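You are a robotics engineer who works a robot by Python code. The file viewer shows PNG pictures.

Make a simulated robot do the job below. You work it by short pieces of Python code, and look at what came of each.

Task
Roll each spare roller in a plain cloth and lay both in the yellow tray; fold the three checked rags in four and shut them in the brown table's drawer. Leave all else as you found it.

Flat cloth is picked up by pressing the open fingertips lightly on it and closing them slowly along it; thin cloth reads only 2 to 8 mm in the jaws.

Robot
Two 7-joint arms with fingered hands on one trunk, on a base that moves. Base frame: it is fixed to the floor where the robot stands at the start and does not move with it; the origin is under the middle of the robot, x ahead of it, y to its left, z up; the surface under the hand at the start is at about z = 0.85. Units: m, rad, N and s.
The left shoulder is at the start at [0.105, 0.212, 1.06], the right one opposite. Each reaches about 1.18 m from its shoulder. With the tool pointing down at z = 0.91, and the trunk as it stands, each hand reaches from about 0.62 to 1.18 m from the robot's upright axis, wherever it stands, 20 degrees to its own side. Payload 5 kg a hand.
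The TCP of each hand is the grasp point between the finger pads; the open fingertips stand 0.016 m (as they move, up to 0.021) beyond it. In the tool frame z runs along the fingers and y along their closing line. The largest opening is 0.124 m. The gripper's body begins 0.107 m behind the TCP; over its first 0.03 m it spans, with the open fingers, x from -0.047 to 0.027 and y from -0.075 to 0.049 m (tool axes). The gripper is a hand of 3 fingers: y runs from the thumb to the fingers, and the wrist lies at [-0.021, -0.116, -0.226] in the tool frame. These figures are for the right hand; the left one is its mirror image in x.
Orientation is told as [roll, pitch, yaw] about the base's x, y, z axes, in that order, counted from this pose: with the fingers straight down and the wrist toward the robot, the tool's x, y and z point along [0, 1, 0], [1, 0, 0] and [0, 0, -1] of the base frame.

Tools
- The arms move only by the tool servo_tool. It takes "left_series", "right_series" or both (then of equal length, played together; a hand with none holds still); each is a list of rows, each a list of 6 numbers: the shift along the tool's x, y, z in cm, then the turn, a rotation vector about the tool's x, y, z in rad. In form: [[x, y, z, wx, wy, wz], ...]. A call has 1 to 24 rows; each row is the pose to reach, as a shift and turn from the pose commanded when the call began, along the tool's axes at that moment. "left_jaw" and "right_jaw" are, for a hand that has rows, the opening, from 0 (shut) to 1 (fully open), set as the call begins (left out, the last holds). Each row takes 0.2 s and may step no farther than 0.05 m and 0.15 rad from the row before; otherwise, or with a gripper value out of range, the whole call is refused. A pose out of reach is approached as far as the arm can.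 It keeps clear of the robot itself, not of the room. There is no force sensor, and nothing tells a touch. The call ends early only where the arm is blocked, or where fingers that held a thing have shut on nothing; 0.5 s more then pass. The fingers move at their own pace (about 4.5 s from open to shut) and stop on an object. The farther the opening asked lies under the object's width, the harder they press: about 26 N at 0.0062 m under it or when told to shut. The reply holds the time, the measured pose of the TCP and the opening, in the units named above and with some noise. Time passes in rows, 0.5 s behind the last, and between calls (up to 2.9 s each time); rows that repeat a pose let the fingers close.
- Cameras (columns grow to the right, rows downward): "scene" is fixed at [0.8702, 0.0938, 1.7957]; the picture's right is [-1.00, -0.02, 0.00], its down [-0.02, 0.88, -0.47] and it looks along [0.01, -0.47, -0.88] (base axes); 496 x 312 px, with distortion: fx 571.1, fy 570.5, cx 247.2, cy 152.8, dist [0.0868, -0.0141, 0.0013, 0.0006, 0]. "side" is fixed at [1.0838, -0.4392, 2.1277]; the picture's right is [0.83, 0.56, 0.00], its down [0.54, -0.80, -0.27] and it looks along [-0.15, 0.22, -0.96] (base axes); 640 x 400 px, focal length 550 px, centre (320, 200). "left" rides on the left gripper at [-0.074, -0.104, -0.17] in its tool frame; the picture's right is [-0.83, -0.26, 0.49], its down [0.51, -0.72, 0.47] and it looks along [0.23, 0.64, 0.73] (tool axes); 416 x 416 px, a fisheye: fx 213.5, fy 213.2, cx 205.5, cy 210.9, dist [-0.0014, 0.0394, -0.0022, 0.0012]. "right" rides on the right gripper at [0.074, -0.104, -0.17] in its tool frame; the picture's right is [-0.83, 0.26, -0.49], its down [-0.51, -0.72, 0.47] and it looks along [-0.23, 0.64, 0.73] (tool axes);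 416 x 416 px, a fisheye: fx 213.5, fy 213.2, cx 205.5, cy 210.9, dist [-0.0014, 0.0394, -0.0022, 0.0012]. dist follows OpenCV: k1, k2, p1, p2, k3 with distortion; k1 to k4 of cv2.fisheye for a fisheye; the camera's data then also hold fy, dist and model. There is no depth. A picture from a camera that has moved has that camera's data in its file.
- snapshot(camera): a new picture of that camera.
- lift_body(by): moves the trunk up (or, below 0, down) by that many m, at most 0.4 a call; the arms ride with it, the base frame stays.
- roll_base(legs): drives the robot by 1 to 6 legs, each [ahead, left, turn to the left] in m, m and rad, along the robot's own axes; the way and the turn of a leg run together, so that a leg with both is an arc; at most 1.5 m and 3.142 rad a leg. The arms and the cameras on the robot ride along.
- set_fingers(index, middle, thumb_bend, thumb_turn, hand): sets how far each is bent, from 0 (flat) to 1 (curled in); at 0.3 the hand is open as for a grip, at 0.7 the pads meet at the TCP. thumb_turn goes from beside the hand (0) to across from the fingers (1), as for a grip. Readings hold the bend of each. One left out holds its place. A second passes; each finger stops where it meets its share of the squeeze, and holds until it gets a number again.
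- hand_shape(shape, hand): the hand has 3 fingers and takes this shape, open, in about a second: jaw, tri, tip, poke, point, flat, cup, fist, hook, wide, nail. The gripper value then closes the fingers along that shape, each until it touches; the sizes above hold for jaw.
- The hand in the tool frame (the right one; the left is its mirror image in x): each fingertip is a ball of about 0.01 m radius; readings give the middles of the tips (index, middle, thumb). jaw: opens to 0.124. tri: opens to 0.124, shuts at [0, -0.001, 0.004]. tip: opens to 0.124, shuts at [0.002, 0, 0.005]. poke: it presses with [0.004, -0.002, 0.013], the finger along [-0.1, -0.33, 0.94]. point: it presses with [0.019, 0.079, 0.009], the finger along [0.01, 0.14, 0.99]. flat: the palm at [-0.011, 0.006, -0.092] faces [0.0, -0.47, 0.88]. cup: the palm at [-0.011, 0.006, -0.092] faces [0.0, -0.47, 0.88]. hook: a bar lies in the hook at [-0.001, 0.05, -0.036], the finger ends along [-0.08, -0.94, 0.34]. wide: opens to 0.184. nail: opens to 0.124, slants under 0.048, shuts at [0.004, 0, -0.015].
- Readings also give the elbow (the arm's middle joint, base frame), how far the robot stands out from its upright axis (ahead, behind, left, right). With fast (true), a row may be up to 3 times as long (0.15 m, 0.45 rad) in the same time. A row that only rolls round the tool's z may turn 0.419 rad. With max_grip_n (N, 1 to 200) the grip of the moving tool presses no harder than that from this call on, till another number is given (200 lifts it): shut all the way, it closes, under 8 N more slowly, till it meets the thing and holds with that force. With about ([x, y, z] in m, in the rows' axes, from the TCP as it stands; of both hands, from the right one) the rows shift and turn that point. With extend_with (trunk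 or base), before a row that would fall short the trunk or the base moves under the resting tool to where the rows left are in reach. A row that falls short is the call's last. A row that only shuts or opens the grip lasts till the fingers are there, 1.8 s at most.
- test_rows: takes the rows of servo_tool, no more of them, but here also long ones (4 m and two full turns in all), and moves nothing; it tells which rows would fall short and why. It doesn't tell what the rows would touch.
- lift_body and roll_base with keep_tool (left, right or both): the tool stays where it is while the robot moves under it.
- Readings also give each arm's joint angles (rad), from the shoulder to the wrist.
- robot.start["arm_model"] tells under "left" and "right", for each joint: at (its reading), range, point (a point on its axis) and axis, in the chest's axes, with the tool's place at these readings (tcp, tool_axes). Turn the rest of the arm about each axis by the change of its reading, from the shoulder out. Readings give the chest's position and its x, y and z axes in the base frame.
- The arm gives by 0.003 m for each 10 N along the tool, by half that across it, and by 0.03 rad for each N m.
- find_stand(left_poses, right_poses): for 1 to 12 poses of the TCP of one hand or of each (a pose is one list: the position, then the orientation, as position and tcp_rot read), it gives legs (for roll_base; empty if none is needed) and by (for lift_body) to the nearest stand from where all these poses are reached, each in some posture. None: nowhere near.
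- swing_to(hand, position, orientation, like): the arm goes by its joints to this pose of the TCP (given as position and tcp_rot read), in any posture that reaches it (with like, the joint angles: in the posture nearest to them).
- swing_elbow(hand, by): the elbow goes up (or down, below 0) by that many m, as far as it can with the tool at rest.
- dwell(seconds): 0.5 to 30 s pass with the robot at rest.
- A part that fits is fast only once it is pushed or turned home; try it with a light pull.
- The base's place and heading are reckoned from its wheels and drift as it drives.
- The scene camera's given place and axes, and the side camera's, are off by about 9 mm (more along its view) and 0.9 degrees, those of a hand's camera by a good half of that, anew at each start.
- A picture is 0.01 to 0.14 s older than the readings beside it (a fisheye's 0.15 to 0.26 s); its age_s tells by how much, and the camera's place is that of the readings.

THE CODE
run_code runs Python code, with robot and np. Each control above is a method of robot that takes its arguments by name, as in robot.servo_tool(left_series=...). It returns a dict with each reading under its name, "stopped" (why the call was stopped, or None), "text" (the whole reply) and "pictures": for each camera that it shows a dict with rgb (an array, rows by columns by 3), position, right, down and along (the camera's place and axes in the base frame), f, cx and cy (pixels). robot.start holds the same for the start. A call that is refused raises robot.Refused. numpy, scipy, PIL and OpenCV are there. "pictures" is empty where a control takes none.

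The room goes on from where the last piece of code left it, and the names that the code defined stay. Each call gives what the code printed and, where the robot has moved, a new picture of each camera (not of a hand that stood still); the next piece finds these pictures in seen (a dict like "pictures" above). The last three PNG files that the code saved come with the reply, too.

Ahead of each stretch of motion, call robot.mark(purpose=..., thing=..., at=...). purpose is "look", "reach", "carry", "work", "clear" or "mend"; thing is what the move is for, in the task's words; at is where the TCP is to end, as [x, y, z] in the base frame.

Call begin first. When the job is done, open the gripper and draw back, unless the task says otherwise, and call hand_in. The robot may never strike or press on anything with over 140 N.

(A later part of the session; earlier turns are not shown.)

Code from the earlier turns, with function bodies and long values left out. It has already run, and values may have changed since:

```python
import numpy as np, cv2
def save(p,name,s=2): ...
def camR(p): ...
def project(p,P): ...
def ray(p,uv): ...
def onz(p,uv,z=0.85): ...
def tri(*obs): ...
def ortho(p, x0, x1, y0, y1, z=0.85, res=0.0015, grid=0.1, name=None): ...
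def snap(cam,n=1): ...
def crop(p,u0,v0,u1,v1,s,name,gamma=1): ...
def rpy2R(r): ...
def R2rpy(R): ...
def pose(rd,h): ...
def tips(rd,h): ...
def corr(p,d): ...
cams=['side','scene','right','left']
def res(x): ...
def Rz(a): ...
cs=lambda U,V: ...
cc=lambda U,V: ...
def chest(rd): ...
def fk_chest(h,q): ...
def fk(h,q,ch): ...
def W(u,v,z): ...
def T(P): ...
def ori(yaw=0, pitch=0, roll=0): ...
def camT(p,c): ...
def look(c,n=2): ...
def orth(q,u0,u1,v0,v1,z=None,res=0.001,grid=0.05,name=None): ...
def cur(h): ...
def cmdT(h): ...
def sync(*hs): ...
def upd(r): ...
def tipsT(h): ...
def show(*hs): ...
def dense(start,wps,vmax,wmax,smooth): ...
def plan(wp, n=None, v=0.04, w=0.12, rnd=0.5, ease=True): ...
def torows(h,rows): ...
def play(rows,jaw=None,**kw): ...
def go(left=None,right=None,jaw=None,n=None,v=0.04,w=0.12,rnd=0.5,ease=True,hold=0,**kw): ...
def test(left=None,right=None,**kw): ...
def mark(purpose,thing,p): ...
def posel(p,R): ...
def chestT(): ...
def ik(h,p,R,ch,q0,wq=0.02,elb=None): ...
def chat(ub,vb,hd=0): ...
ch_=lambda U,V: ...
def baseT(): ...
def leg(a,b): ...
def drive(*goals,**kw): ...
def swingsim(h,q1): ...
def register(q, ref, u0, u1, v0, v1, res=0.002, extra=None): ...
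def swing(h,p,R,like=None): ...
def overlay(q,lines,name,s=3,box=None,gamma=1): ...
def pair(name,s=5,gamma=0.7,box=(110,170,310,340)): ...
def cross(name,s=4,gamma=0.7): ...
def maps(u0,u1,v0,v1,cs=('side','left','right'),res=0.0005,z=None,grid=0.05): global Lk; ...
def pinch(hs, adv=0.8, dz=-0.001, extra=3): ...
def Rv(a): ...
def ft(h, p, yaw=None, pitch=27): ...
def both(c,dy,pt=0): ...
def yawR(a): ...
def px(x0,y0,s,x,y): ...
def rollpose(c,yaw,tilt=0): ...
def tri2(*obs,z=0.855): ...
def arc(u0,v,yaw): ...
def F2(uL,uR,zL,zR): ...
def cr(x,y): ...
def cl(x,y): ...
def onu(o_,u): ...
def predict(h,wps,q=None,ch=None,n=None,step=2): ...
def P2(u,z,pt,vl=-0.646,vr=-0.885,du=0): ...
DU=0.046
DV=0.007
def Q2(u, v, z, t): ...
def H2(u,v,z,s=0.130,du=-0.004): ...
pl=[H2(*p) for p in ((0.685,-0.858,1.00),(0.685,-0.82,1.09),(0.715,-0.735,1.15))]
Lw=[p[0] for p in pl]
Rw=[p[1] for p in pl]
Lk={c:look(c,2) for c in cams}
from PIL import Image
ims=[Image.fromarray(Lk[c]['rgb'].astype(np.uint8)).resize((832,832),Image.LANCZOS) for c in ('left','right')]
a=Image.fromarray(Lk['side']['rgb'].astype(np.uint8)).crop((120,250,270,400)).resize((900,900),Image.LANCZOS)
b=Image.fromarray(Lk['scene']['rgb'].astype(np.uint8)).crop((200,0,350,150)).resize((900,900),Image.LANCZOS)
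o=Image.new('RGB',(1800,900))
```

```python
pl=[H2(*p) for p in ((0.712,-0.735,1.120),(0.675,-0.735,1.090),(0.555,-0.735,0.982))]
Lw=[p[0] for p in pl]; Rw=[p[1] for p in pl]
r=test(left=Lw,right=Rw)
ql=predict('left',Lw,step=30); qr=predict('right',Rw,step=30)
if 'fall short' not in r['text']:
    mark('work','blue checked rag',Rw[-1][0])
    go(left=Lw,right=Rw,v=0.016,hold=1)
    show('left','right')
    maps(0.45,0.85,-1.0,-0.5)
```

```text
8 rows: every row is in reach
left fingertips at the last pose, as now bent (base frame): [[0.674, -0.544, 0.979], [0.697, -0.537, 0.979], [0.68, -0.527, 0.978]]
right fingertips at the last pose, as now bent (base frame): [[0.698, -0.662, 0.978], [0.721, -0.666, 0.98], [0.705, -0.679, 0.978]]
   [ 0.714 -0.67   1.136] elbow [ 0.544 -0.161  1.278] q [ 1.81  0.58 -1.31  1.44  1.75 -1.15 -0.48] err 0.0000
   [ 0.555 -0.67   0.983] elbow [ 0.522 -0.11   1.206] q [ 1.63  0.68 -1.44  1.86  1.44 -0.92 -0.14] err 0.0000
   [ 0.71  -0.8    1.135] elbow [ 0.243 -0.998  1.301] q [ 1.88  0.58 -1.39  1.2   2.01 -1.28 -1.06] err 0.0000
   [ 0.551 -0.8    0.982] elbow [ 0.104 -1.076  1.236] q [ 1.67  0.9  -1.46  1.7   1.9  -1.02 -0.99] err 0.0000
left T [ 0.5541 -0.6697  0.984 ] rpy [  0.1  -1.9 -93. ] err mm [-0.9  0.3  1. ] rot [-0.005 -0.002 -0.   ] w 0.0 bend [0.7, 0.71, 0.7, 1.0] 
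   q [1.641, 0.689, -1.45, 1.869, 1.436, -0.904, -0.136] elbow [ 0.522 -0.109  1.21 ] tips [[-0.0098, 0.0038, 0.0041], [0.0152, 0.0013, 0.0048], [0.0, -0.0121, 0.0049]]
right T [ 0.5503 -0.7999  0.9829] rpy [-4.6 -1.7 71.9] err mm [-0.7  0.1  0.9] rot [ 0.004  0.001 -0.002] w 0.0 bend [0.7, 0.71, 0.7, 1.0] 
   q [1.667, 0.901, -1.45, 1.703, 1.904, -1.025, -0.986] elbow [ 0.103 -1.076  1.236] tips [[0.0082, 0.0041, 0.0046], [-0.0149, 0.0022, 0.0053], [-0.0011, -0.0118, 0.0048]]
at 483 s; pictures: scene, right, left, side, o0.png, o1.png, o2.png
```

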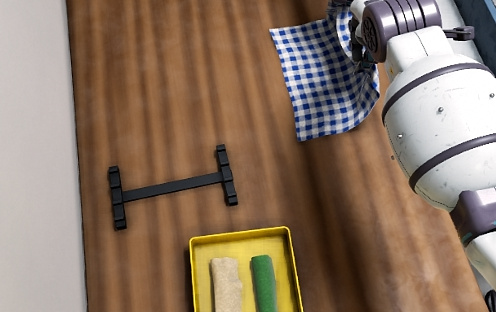

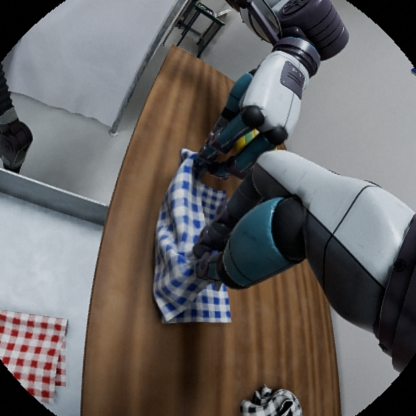

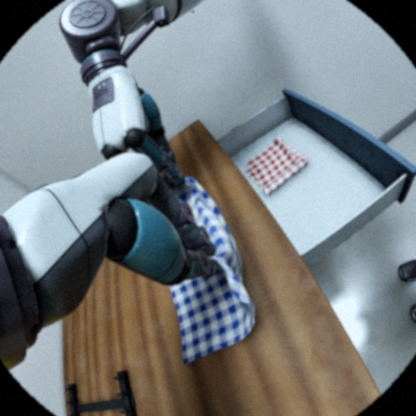

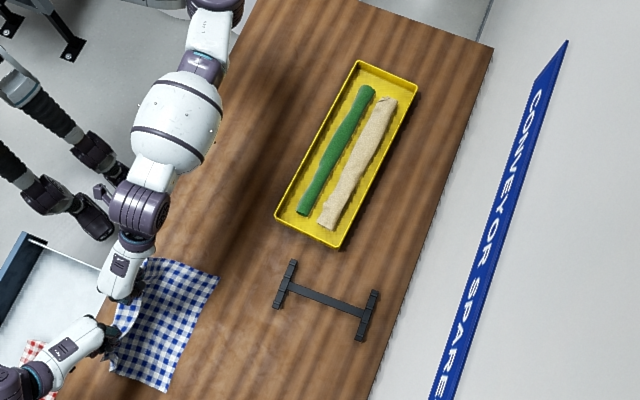

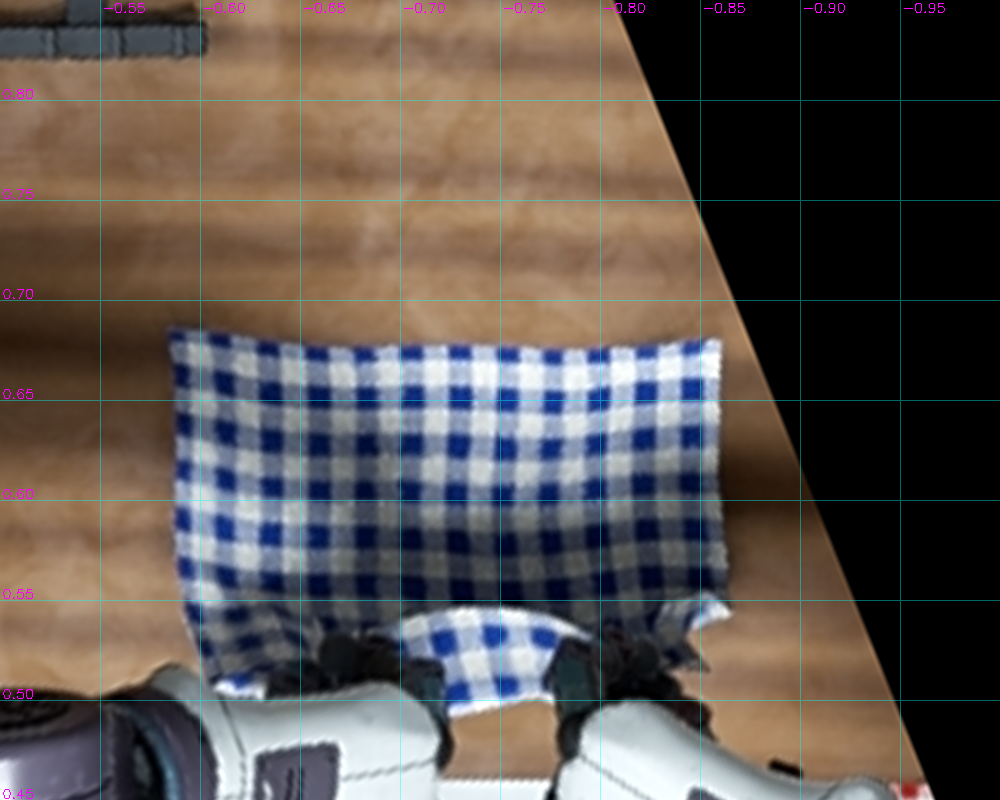

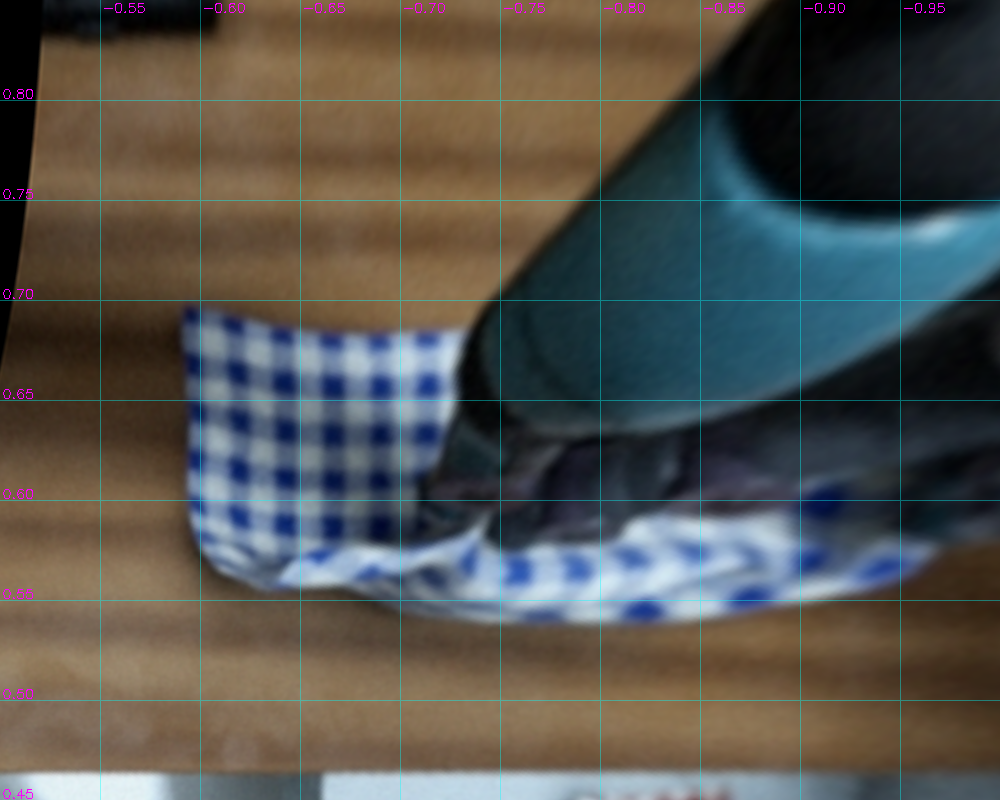

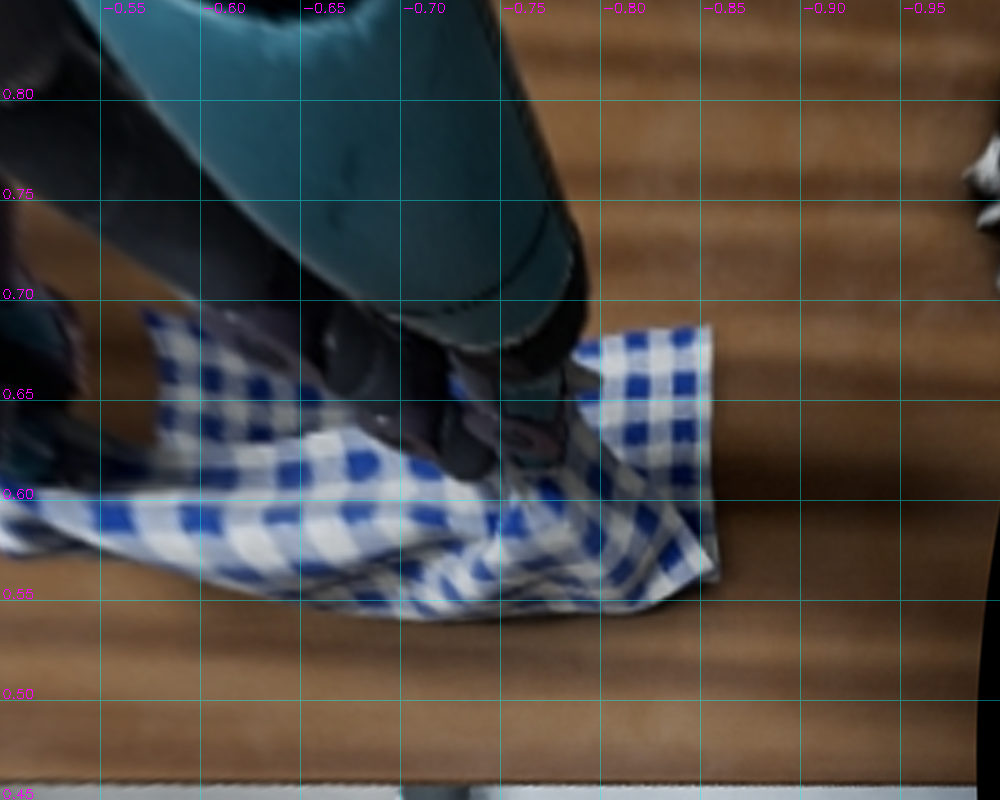

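```python
pl=[H2(0.587,-0.730,0.955,du=-0.006),H2(0.634,-0.725,0.925,du=-0.008),H2(0.670,-0.723,0.886,du=-0.009)]
Lw=[p[0] for p in pl]; Rw=[p[1] for p in pl]
mark('work','blue checked rag',Rw[-1][0])
go(left=Lw,right=Rw,v=0.016,hold=1)
show('left','right')
maps(0.48,0.78,-0.95,-0.52,res=0.0004)
```

```text
left T [ 0.6687 -0.6576  0.8882] rpy [  0.1  -1.8 -93. ] err mm [-1.3  0.4  1.2] rot [-0.004 -0.002 -0.   ] w 0.0 bend [0.7, 0.71, 0.7, 1.0] 
   q [1.536, 0.623, -1.429, 1.506, 1.595, -0.855, -0.532] elbow [ 0.516 -0.135  1.165] tips [[-0.0098, 0.0038, 0.0041], [0.0152, 0.0013, 0.0048], [0.0, -0.0121, 0.0049]]
right T [ 0.6609 -0.7883  0.888 ] rpy [-5.  -1.4 72.1] err mm [-0.1 -0.3  2. ] rot [-0.003 -0.003  0.   ] w 0.0 bend [0.7, 0.71, 0.7, 1.0] 
   q [1.59, 0.637, -1.463, 1.307, 1.915, -1.004, -1.173] elbow [ 0.202 -1.009  1.186] tips [[0.0082, 0.0041, 0.0046], [-0.0149, 0.0022, 0.0053], [-0.0011, -0.0118, 0.0048]]
at 486 s; pictures: scene, right, left, side, o0.png, o1.png, o2.png
```

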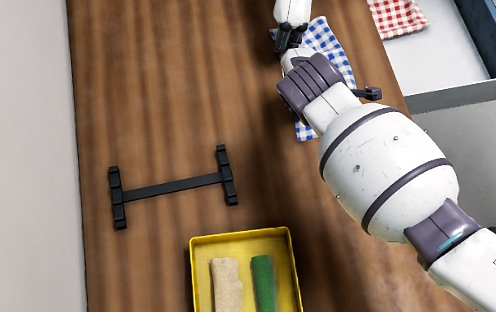

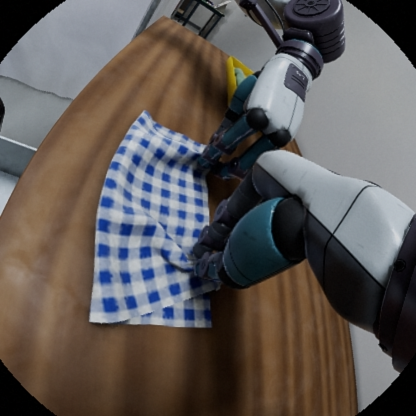

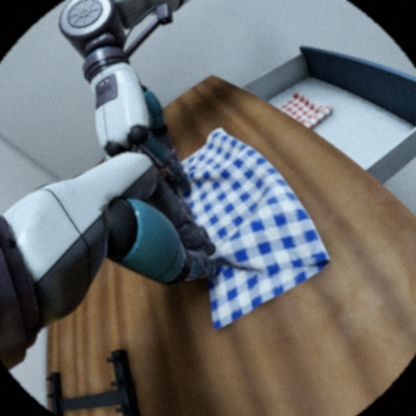

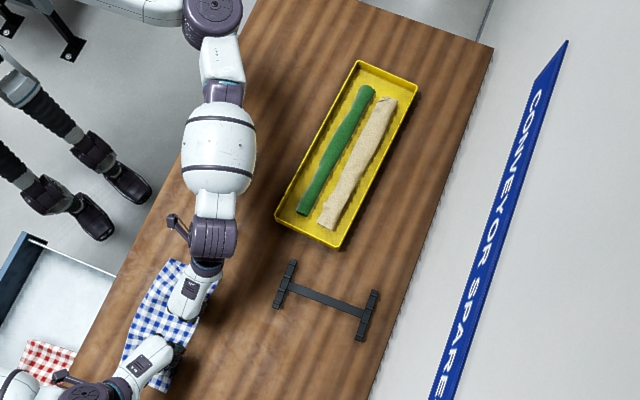

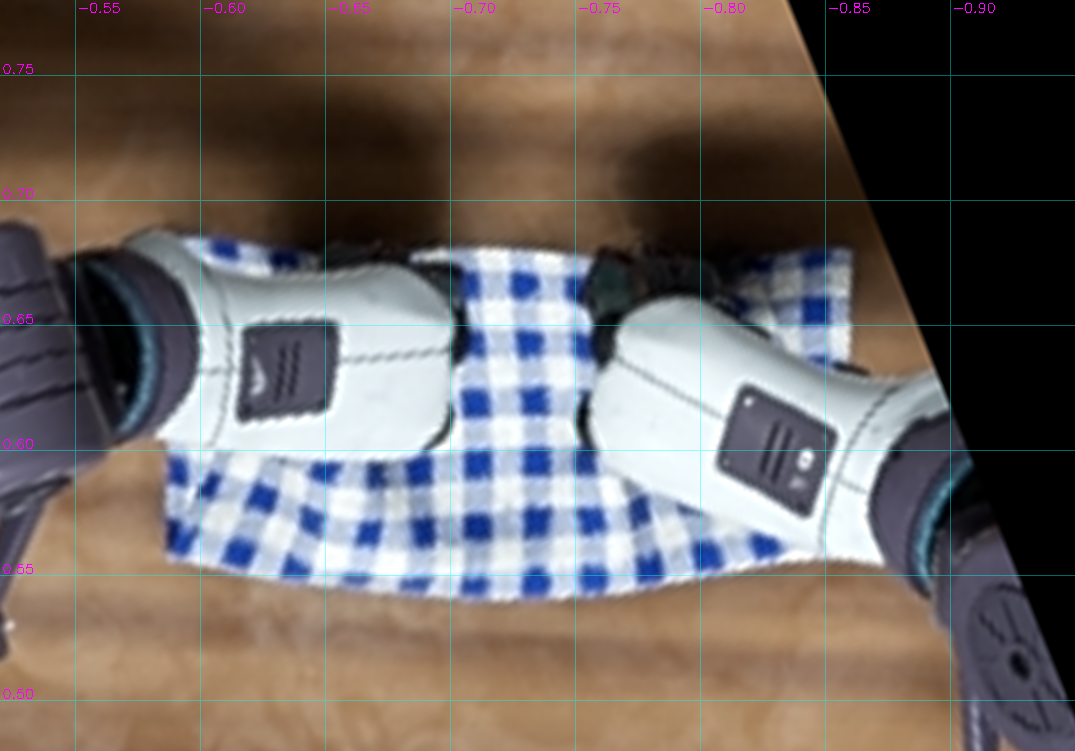

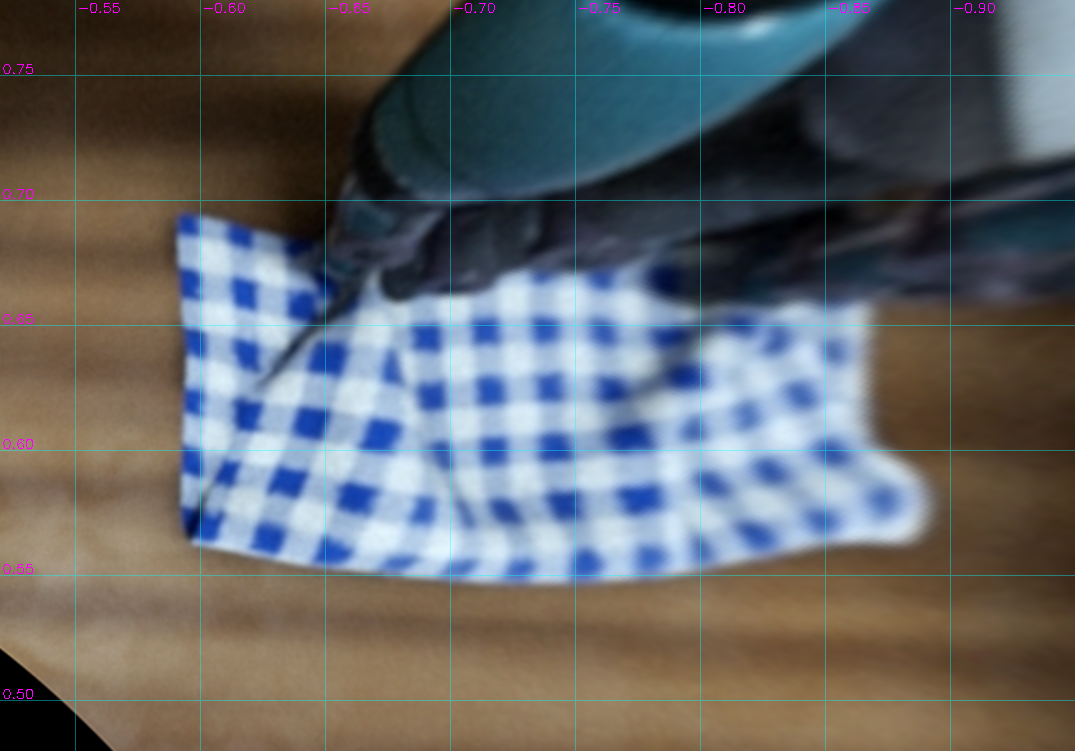

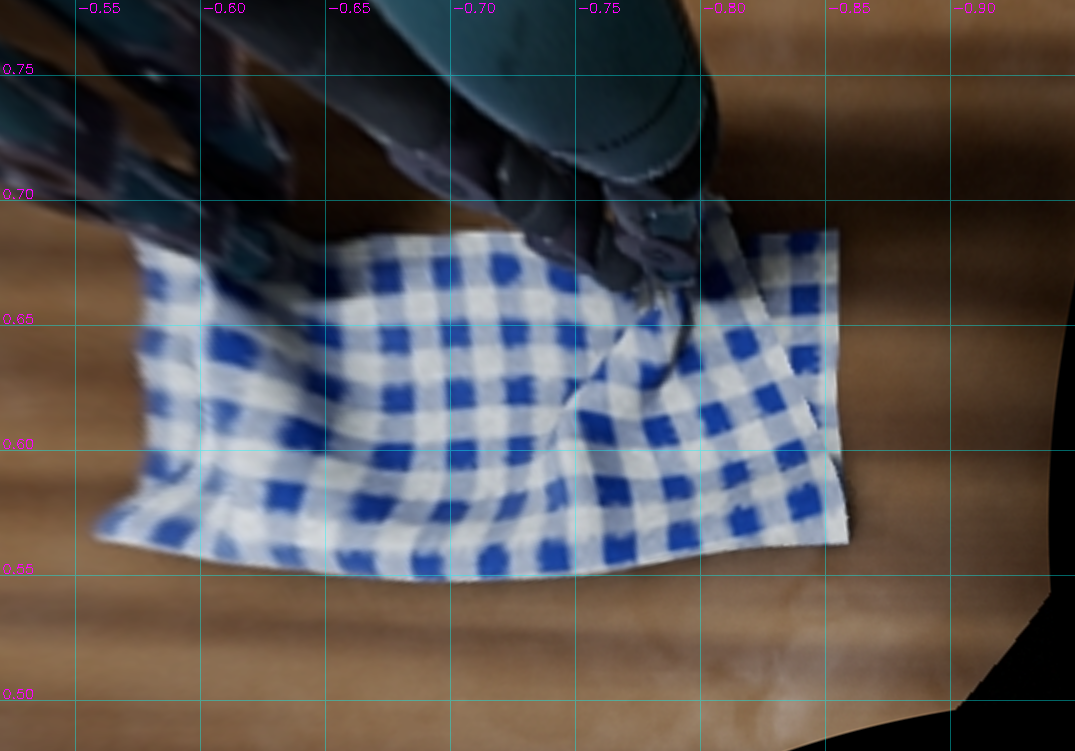

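```python
pl=[H2(0.671,-0.723,0.887,s=0.17,du=-0.009),H2(0.671,-0.723,0.895,s=0.21,du=-0.009),H2(0.665,-0.723,0.94,s=0.22,du=-0.009)]
Lw=[p[0] for p in pl]; Rw=[p[1] for p in pl]
mark('clear','blue checked rag',Rw[-1][0])
go(left=Lw,right=Rw,jaw={'left':0.04,'right':0.04},n=11)
show('left','right')
maps(0.48,0.78,-0.95,-0.52,res=0.0004)
```

```text
left T [ 0.665  -0.6135  0.9417] rpy [  0.2  -1.8 -92.9] err mm [-0.  -0.5  0.7] rot [-0.004 -0.003  0.002] w 0.0383 bend [0.57, 0.57, 0.57, 1.0] 
   q [1.581, 0.73, -1.403, 1.623, 1.627, -0.909, -0.506] elbow [ 0.511 -0.088  1.192] tips [[-0.0089, 0.0291, 0.0055], [0.0161, 0.0307, 0.005], [-0.0002, -0.0321, 0.004]]
right T [ 0.6555 -0.8333  0.9417] rpy [-5.  -1.4 72. ] err mm [-0.5 -0.3  1.7] rot [-0.003 -0.003 -0.001] w 0.0387 bend [0.58, 0.57, 0.58, 1.0] 
   q [1.642, 0.693, -1.428, 1.309, 1.953, -1.093, -1.196] elbow [ 0.186 -1.027  1.211] tips [[0.0086, 0.0293, 0.0044], [-0.0159, 0.0293, 0.0046], [-0.0003, -0.0296, 0.0035]]
at 488 s; pictures: scene, right, left, side, o0.png, o1.png, o2.png
```

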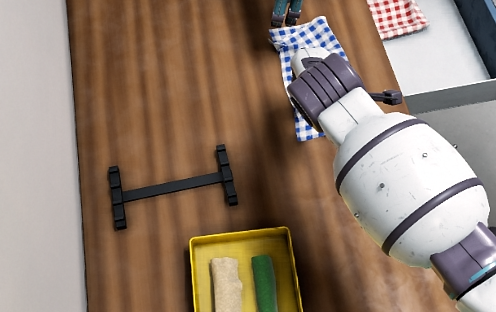

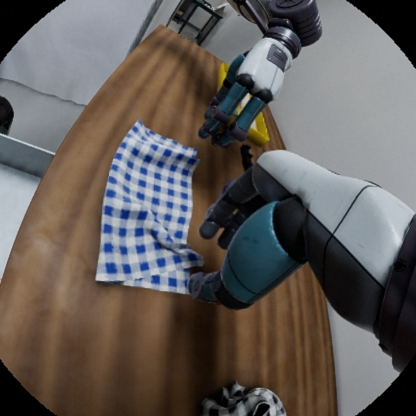

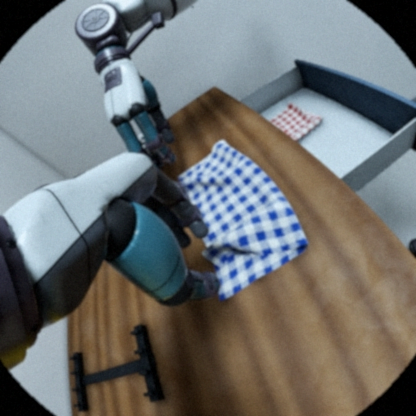

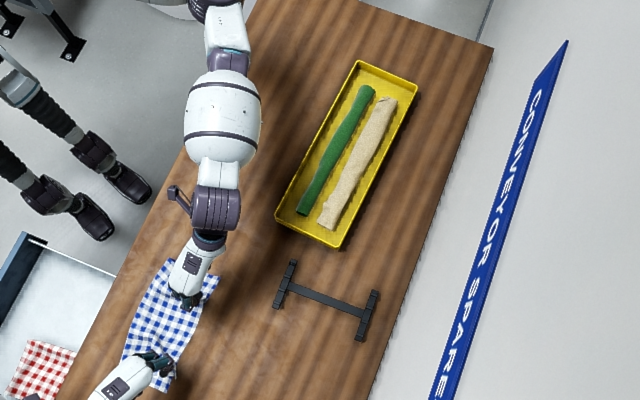

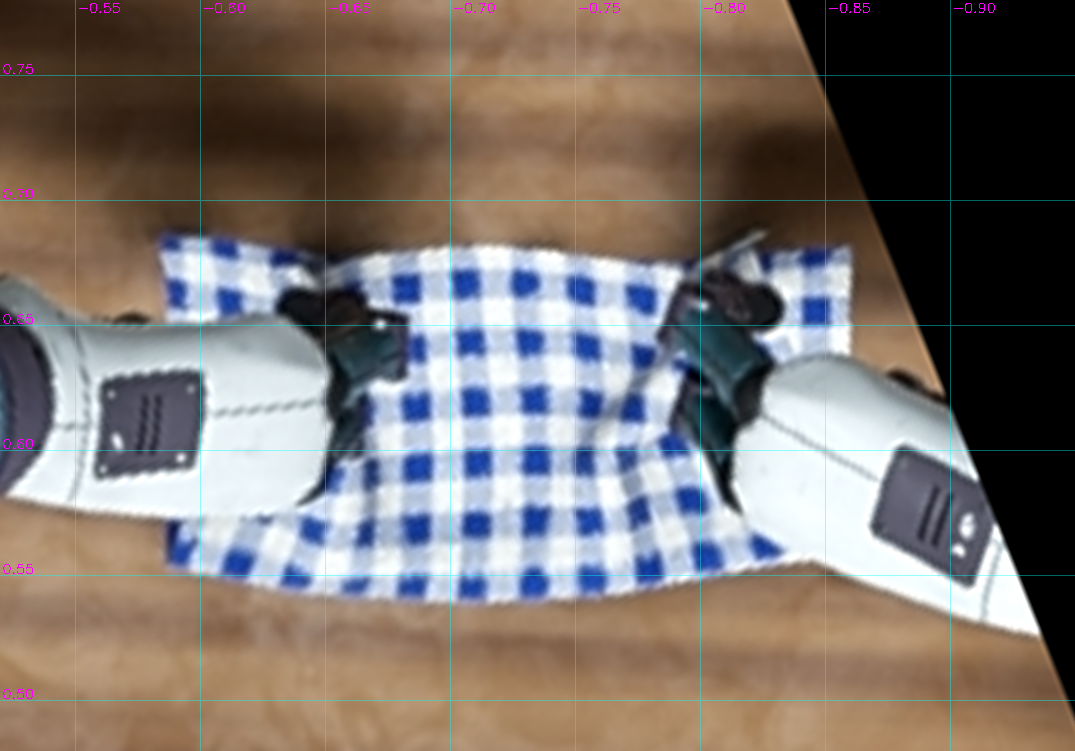

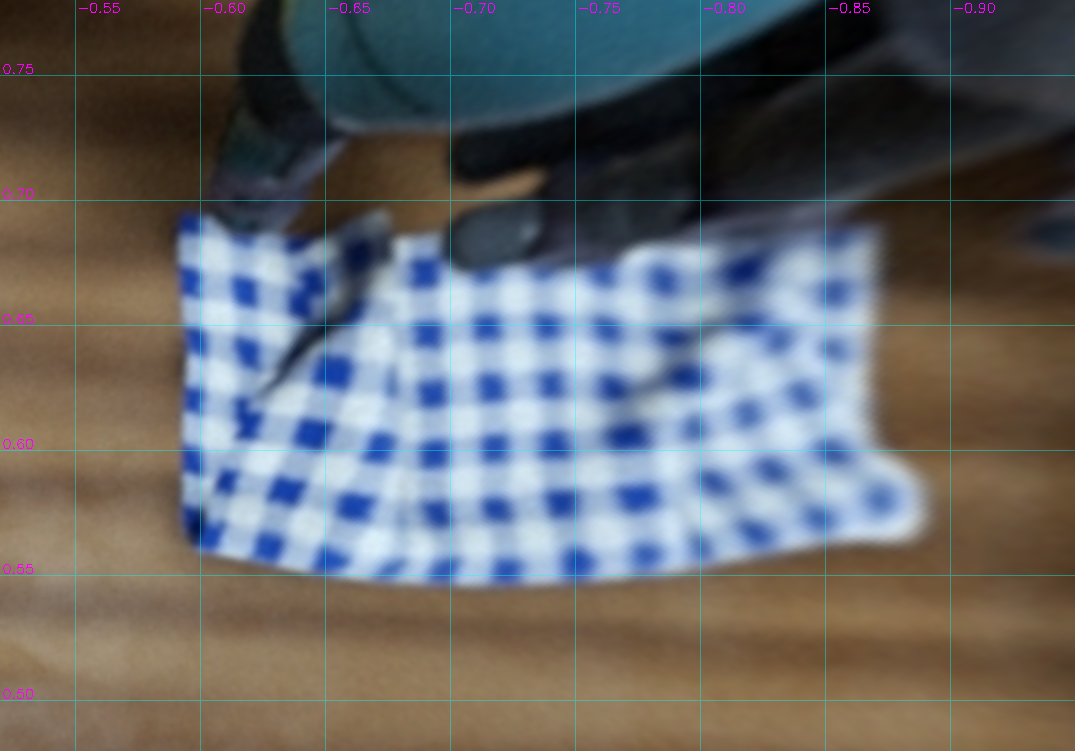

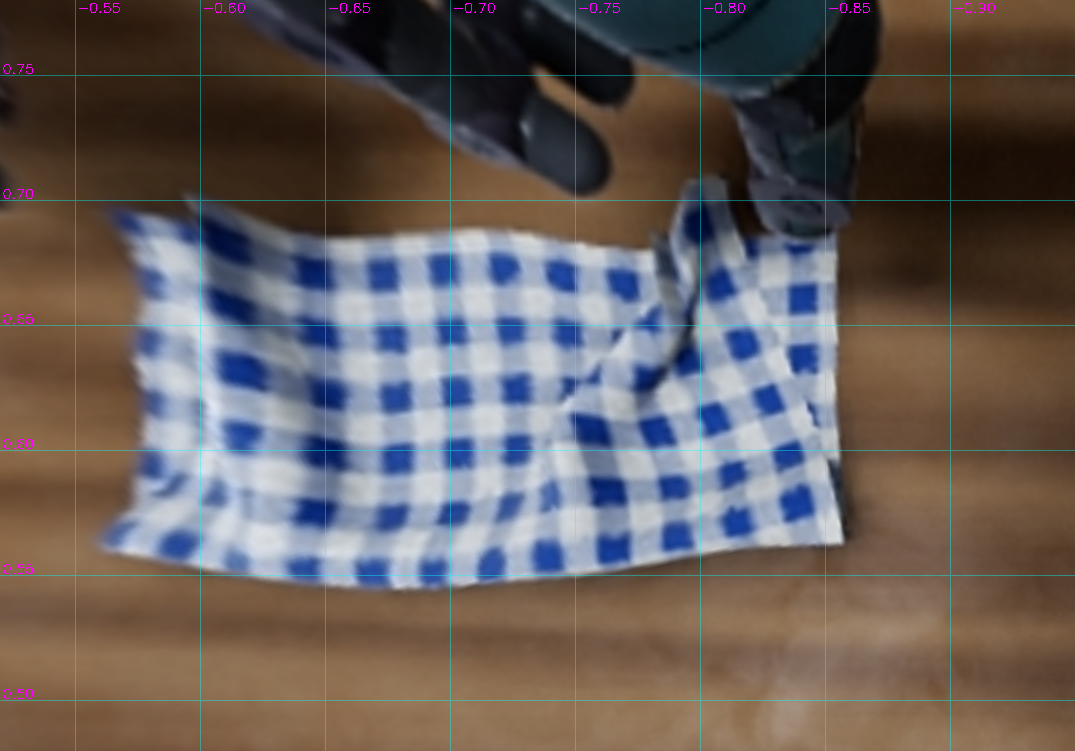

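```python
print(DU,DV)
uc,vc=0.6115,-0.712
pa=[Q2(uc,vc,0.915,0),Q2(uc,vc,0.8658,0),Q2(uc,vc,1.012,0),Q2(0.42,-0.735,1.0,-8),Q2(0.352,-0.722,0.955,-18),Q2(0.352,-0.707,0.915,-21),Q2(0.352,-0.707,0.878,-22),Q2(0.352,-0.750,0.835,-23),Q2(0.352,-0.820,0.777,-24),Q2(0.352,-0.838,0.766,-24)]
Lw=[p[0] for p in pa]; Rw=[p[1] for p in pa]
ql=predict('left',Lw,step=3); print(); qr=predict('right',Rw,step=3)
```

```text
0.046 0.007
   [ 0.655 -0.624  0.938] elbow [ 0.513 -0.095  1.191] q [ 1.58  0.71 -1.41  1.64  1.6  -0.9  -0.46] err 0.0000
   [ 0.581 -0.703  0.916] elbow [ 0.522 -0.149  1.174] q [ 1.57  0.6  -1.47  1.72  1.37 -0.86 -0.15] err 0.0000
   [ 0.566 -0.719  0.915] elbow [ 0.524 -0.162  1.171] q [ 1.57  0.57 -1.48  1.73  1.32 -0.86 -0.09] err 0.0000
   [ 0.543 -0.722  1.008] elbow [ 0.536 -0.164  1.217] q [ 1.68  0.57 -1.44  1.83  1.37 -0.98  0.02] err 0.0000
   [ 0.431 -0.735  1.005] elbow [ 0.541 -0.204  1.218] q [ 1.7   0.49 -1.49  2.01  1.22 -1.09  0.32] err 0.0000
   [ 0.328 -0.732  0.968] elbow [ 0.539 -0.274  1.208] q [ 1.69  0.34 -1.58  2.09  1.14 -1.26  0.55] err 0.0000
   [ 0.306 -0.727  0.871] elbow [ 0.523 -0.305  1.164] q [ 1.61  0.27 -1.7   1.99  1.07 -1.27  0.56] err 0.0000
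   [ 0.306 -0.811  0.792] elbow [ 0.488 -0.385  1.123] q [ 1.53  0.08 -1.75  1.69  1.04 -1.2   0.48] err 0.0000
   [ 0.306 -0.845  0.767] elbow [ 0.469 -0.417  1.111] q [ 1.5   0.01 -1.75  1.56  1.04 -1.17  0.44] err 0.0000

   [ 0.656 -0.817  0.937] elbow [ 0.196 -1.02   1.207] q [ 1.64  0.67 -1.43  1.3   1.96 -1.11 -1.21] err 0.0000
   [ 0.657 -0.715  0.905] elbow [ 0.255 -0.965  1.189] q [ 1.62  0.5  -1.46  1.22  1.98 -1.23 -1.32] err 0.0000
   [ 0.658 -0.705  0.938] elbow [ 0.26  -0.964  1.204] q [ 1.66  0.49 -1.46  1.24  2.   -1.26 -1.3 ] err 0.0000
   [ 0.613 -0.71   1.009] elbow [ 0.224 -1.005  1.232] q [ 1.71  0.61 -1.42  1.44  2.04 -1.28 -1.2 ] err 0.0000
   [ 0.494 -0.724  1.001] elbow [ 0.119 -1.067  1.22 ] q [ 1.63  0.86 -1.4   1.76  2.09 -1.19 -1.18] err 0.0000
   [ 0.404 -0.711  0.944] elbow [ 0.032 -1.087  1.184] q [ 1.43  1.01 -1.37  1.9   2.22 -1.06 -1.37] err 0.0000
   [ 0.398 -0.735  0.844] elbow [ 0.022 -1.074  1.139] q [ 1.27  0.98 -1.37  1.73  2.29 -1.07 -1.63] err 0.0000
   [ 0.398 -0.821  0.772] elbow [ 0.021 -1.065  1.116] q [ 1.2   0.95 -1.35  1.46  2.37 -1.22 -1.86] err 0.0000
   [ 0.398 -0.831  0.766] elbow [ 0.022 -1.064  1.115] q [ 1.2   0.95 -1.35  1.43  2.37 -1.24 -1.88] err 0.0000
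at 488 s; pictures: none, as the robot has not moved
```

```python
(l1,r1),(l2,r2)=Q2(uc,vc,0.897,0),Q2(uc,vc,0.8658,0)
Lw=[((0.585,-0.645,0.932),ori(-91,1)),l1,l2]; Rw=[((0.658,-0.79,0.935),ori(84,1)),r1,r2]
mark('reach','blue checked rag',r2[0])
go(left=Lw,right=Rw,jaw={'left':0.044,'right':0.044},v=0.022,hold=1)
show('left','right')
mark('work','blue checked rag',r2[0])
go(left=[l2],right=[r2],jaw={'left':0.0,'right':0.0},n=8,max_grip_n=11)
l3,r3=Q2(uc,vc,0.92,0)
go(left=[l3],right=[r3],v=0.02)
show('left','right')
Lk={c:look(c,2) for c in cams}
def hh():
    ims=[Image.fromarray(Lk[c]['rgb'].astype(np.uint8)).resize((832,832),Image.LANCZOS) for c in ('left','right')]
    o=Image.new('RGB',(1664,832)); o.paste(ims[0],(0,0)); o.paste(ims[1],(832,0)); o.save('hh.png')
hh()
```

```text
left T [ 0.5643 -0.7189  0.8708] rpy [ -0.1  -0.9 -90.2] err mm [-1.2  0.1  4. ] rot [ 0.001  0.002 -0.004] w 0.043 bend [0.56, 0.56, 0.56, 1.0] 
   q [1.527, 0.553, -1.513, 1.684, 1.302, -0.806, -0.119] elbow [ 0.518 -0.166  1.153] tips [[-0.0095, 0.0302, 0.0042], [0.0161, 0.0325, 0.0052], [0.0005, -0.033, 0.0043]]
right T [ 0.657  -0.7048  0.8698] rpy [-0.1 -0.8 89.8] err mm [-0.5  0.2  4. ] rot [-0.003 -0.002 -0.004] w 0.0439 bend [0.56, 0.56, 0.56, 1.0] 
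   q [1.587, 0.461, -1.475, 1.178, 1.972, -1.215, -1.367] elbow [ 0.261 -0.951  1.172] tips [[0.0091, 0.031, 0.005], [-0.0154, 0.0313, 0.0053], [0.0004, -0.0328, 0.0021]]
left T [ 0.5652 -0.7184  0.9216] rpy [ -0.1  -1.1 -90.2] err mm [-0.3  0.6  0.6] rot [-0.002  0.001 -0.004] w 0.0 bend [0.69, 0.71, 0.7, 1.0] 
   q [1.588, 0.571, -1.492, 1.735, 1.34, -0.855, -0.087] elbow [ 0.526 -0.161  1.179] tips [[-0.0093, 0.0063, 0.0059], [0.0166, 0.0069, 0.0048], [0.0008, -0.0131, 0.0038]]
right T [ 0.6573 -0.705   0.9219] rpy [ 0.  -1.  89.8] err mm [-0.2  0.   1.9] rot [-0.     0.    -0.003] w 0.0 bend [0.7, 0.71, 0.7, 1.0] 
   q [1.642, 0.485, -1.463, 1.234, 1.991, -1.248, -1.309] elbow [ 0.26  -0.962  1.197] tips [[0.0086, 0.0047, 0.0048], [-0.0161, 0.0031, 0.0052], [-0.0003, -0.0126, 0.0039]]
at 497 s; pictures: scene, right, left, side, hh.png
```

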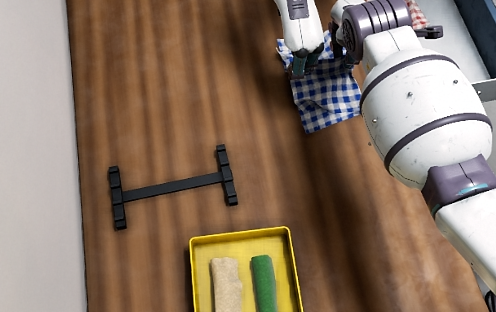

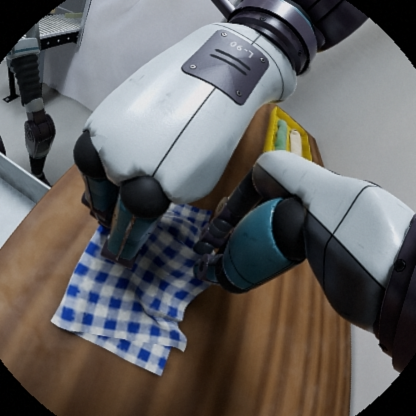

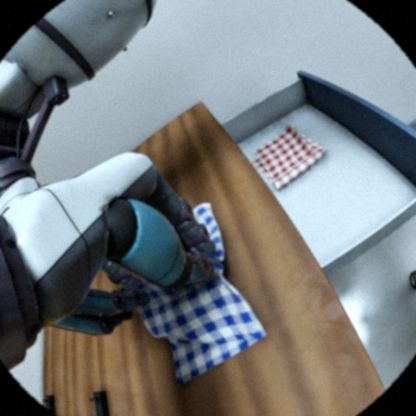

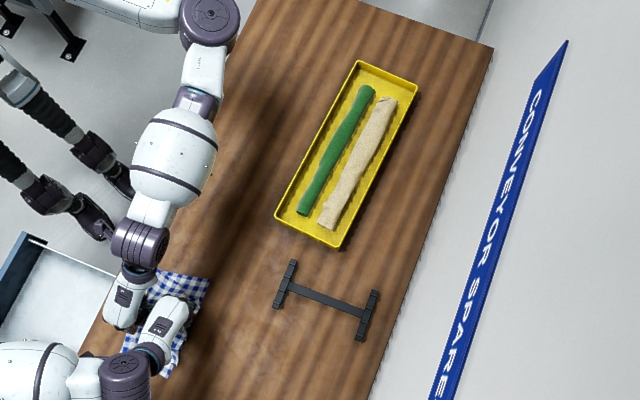

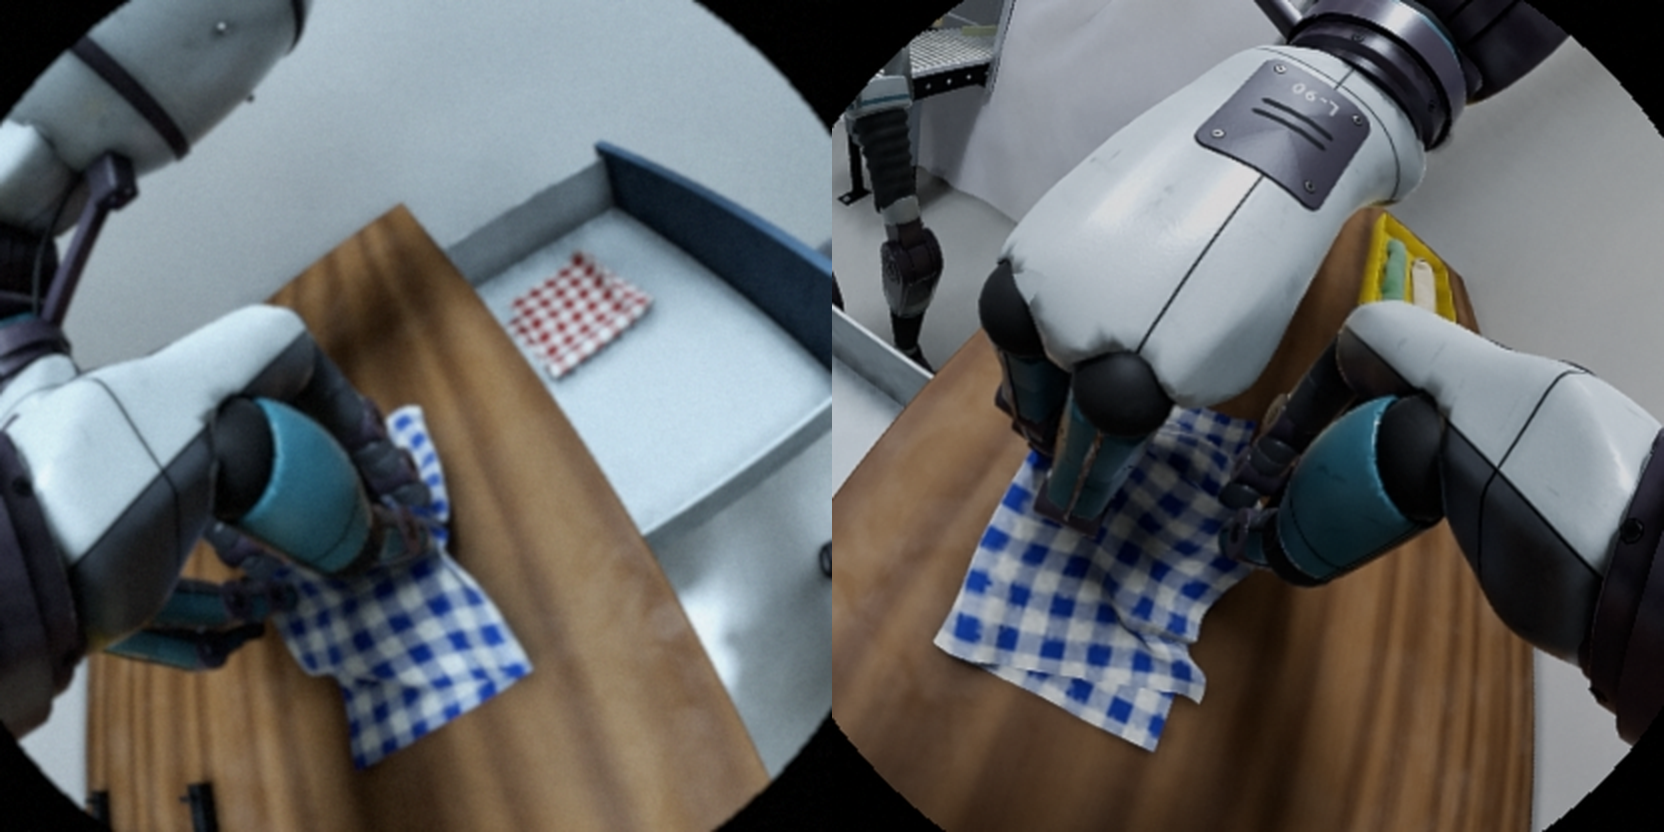

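```python
l3,r3=Q2(uc-0.005,vc,1.012,0)
mark('carry','blue checked rag',r3[0])
go(left=[l3],right=[r3],v=0.02,hold=1)
show('left','right')
Lk={c:look(c,2) for c in cams}
hh()
a=Image.fromarray(Lk['side']['rgb'].astype(np.uint8)).crop((70,250,220,400)).resize((900,900),Image.LANCZOS)
b=Image.fromarray(Lk['scene']['rgb'].astype(np.uint8)).crop((250,0,400,150)).resize((900,900),Image.LANCZOS)
o=Image.new('RGB',(1800,900)); o.paste(a,(0,0)); o.paste(b,(900,0)); o.save('ff.png')
```

```text
left T [ 0.5592 -0.7179  1.0136] rpy [ -0.1  -1.1 -90.2] err mm [-1.3  1.1  0.6] rot [-0.002  0.001 -0.004] w 0.0 bend [0.69, 0.71, 0.7, 1.0] 
   q [1.691, 0.586, -1.442, 1.801, 1.412, -0.953, -0.033] elbow [ 0.536 -0.158  1.223] tips [[-0.0093, 0.0063, 0.0059], [0.0166, 0.0069, 0.0048], [0.0008, -0.0131, 0.0038]]
right T [ 0.6519 -0.7048  1.0131] rpy [ 0.  -1.  89.8] err mm [-0.6  0.2  1.1] rot [-0.     0.    -0.003] w 0.0 bend [0.7, 0.71, 0.7, 1.0] 
   q [1.742, 0.52, -1.443, 1.311, 2.032, -1.311, -1.218] elbow [ 0.258 -0.977  1.242] tips [[0.0086, 0.0047, 0.0048], [-0.0161, 0.0031, 0.0052], [-0.0003, -0.0126, 0.0039]]
at 499 s; pictures: scene, right, left, side, hh.png, ff.png
```

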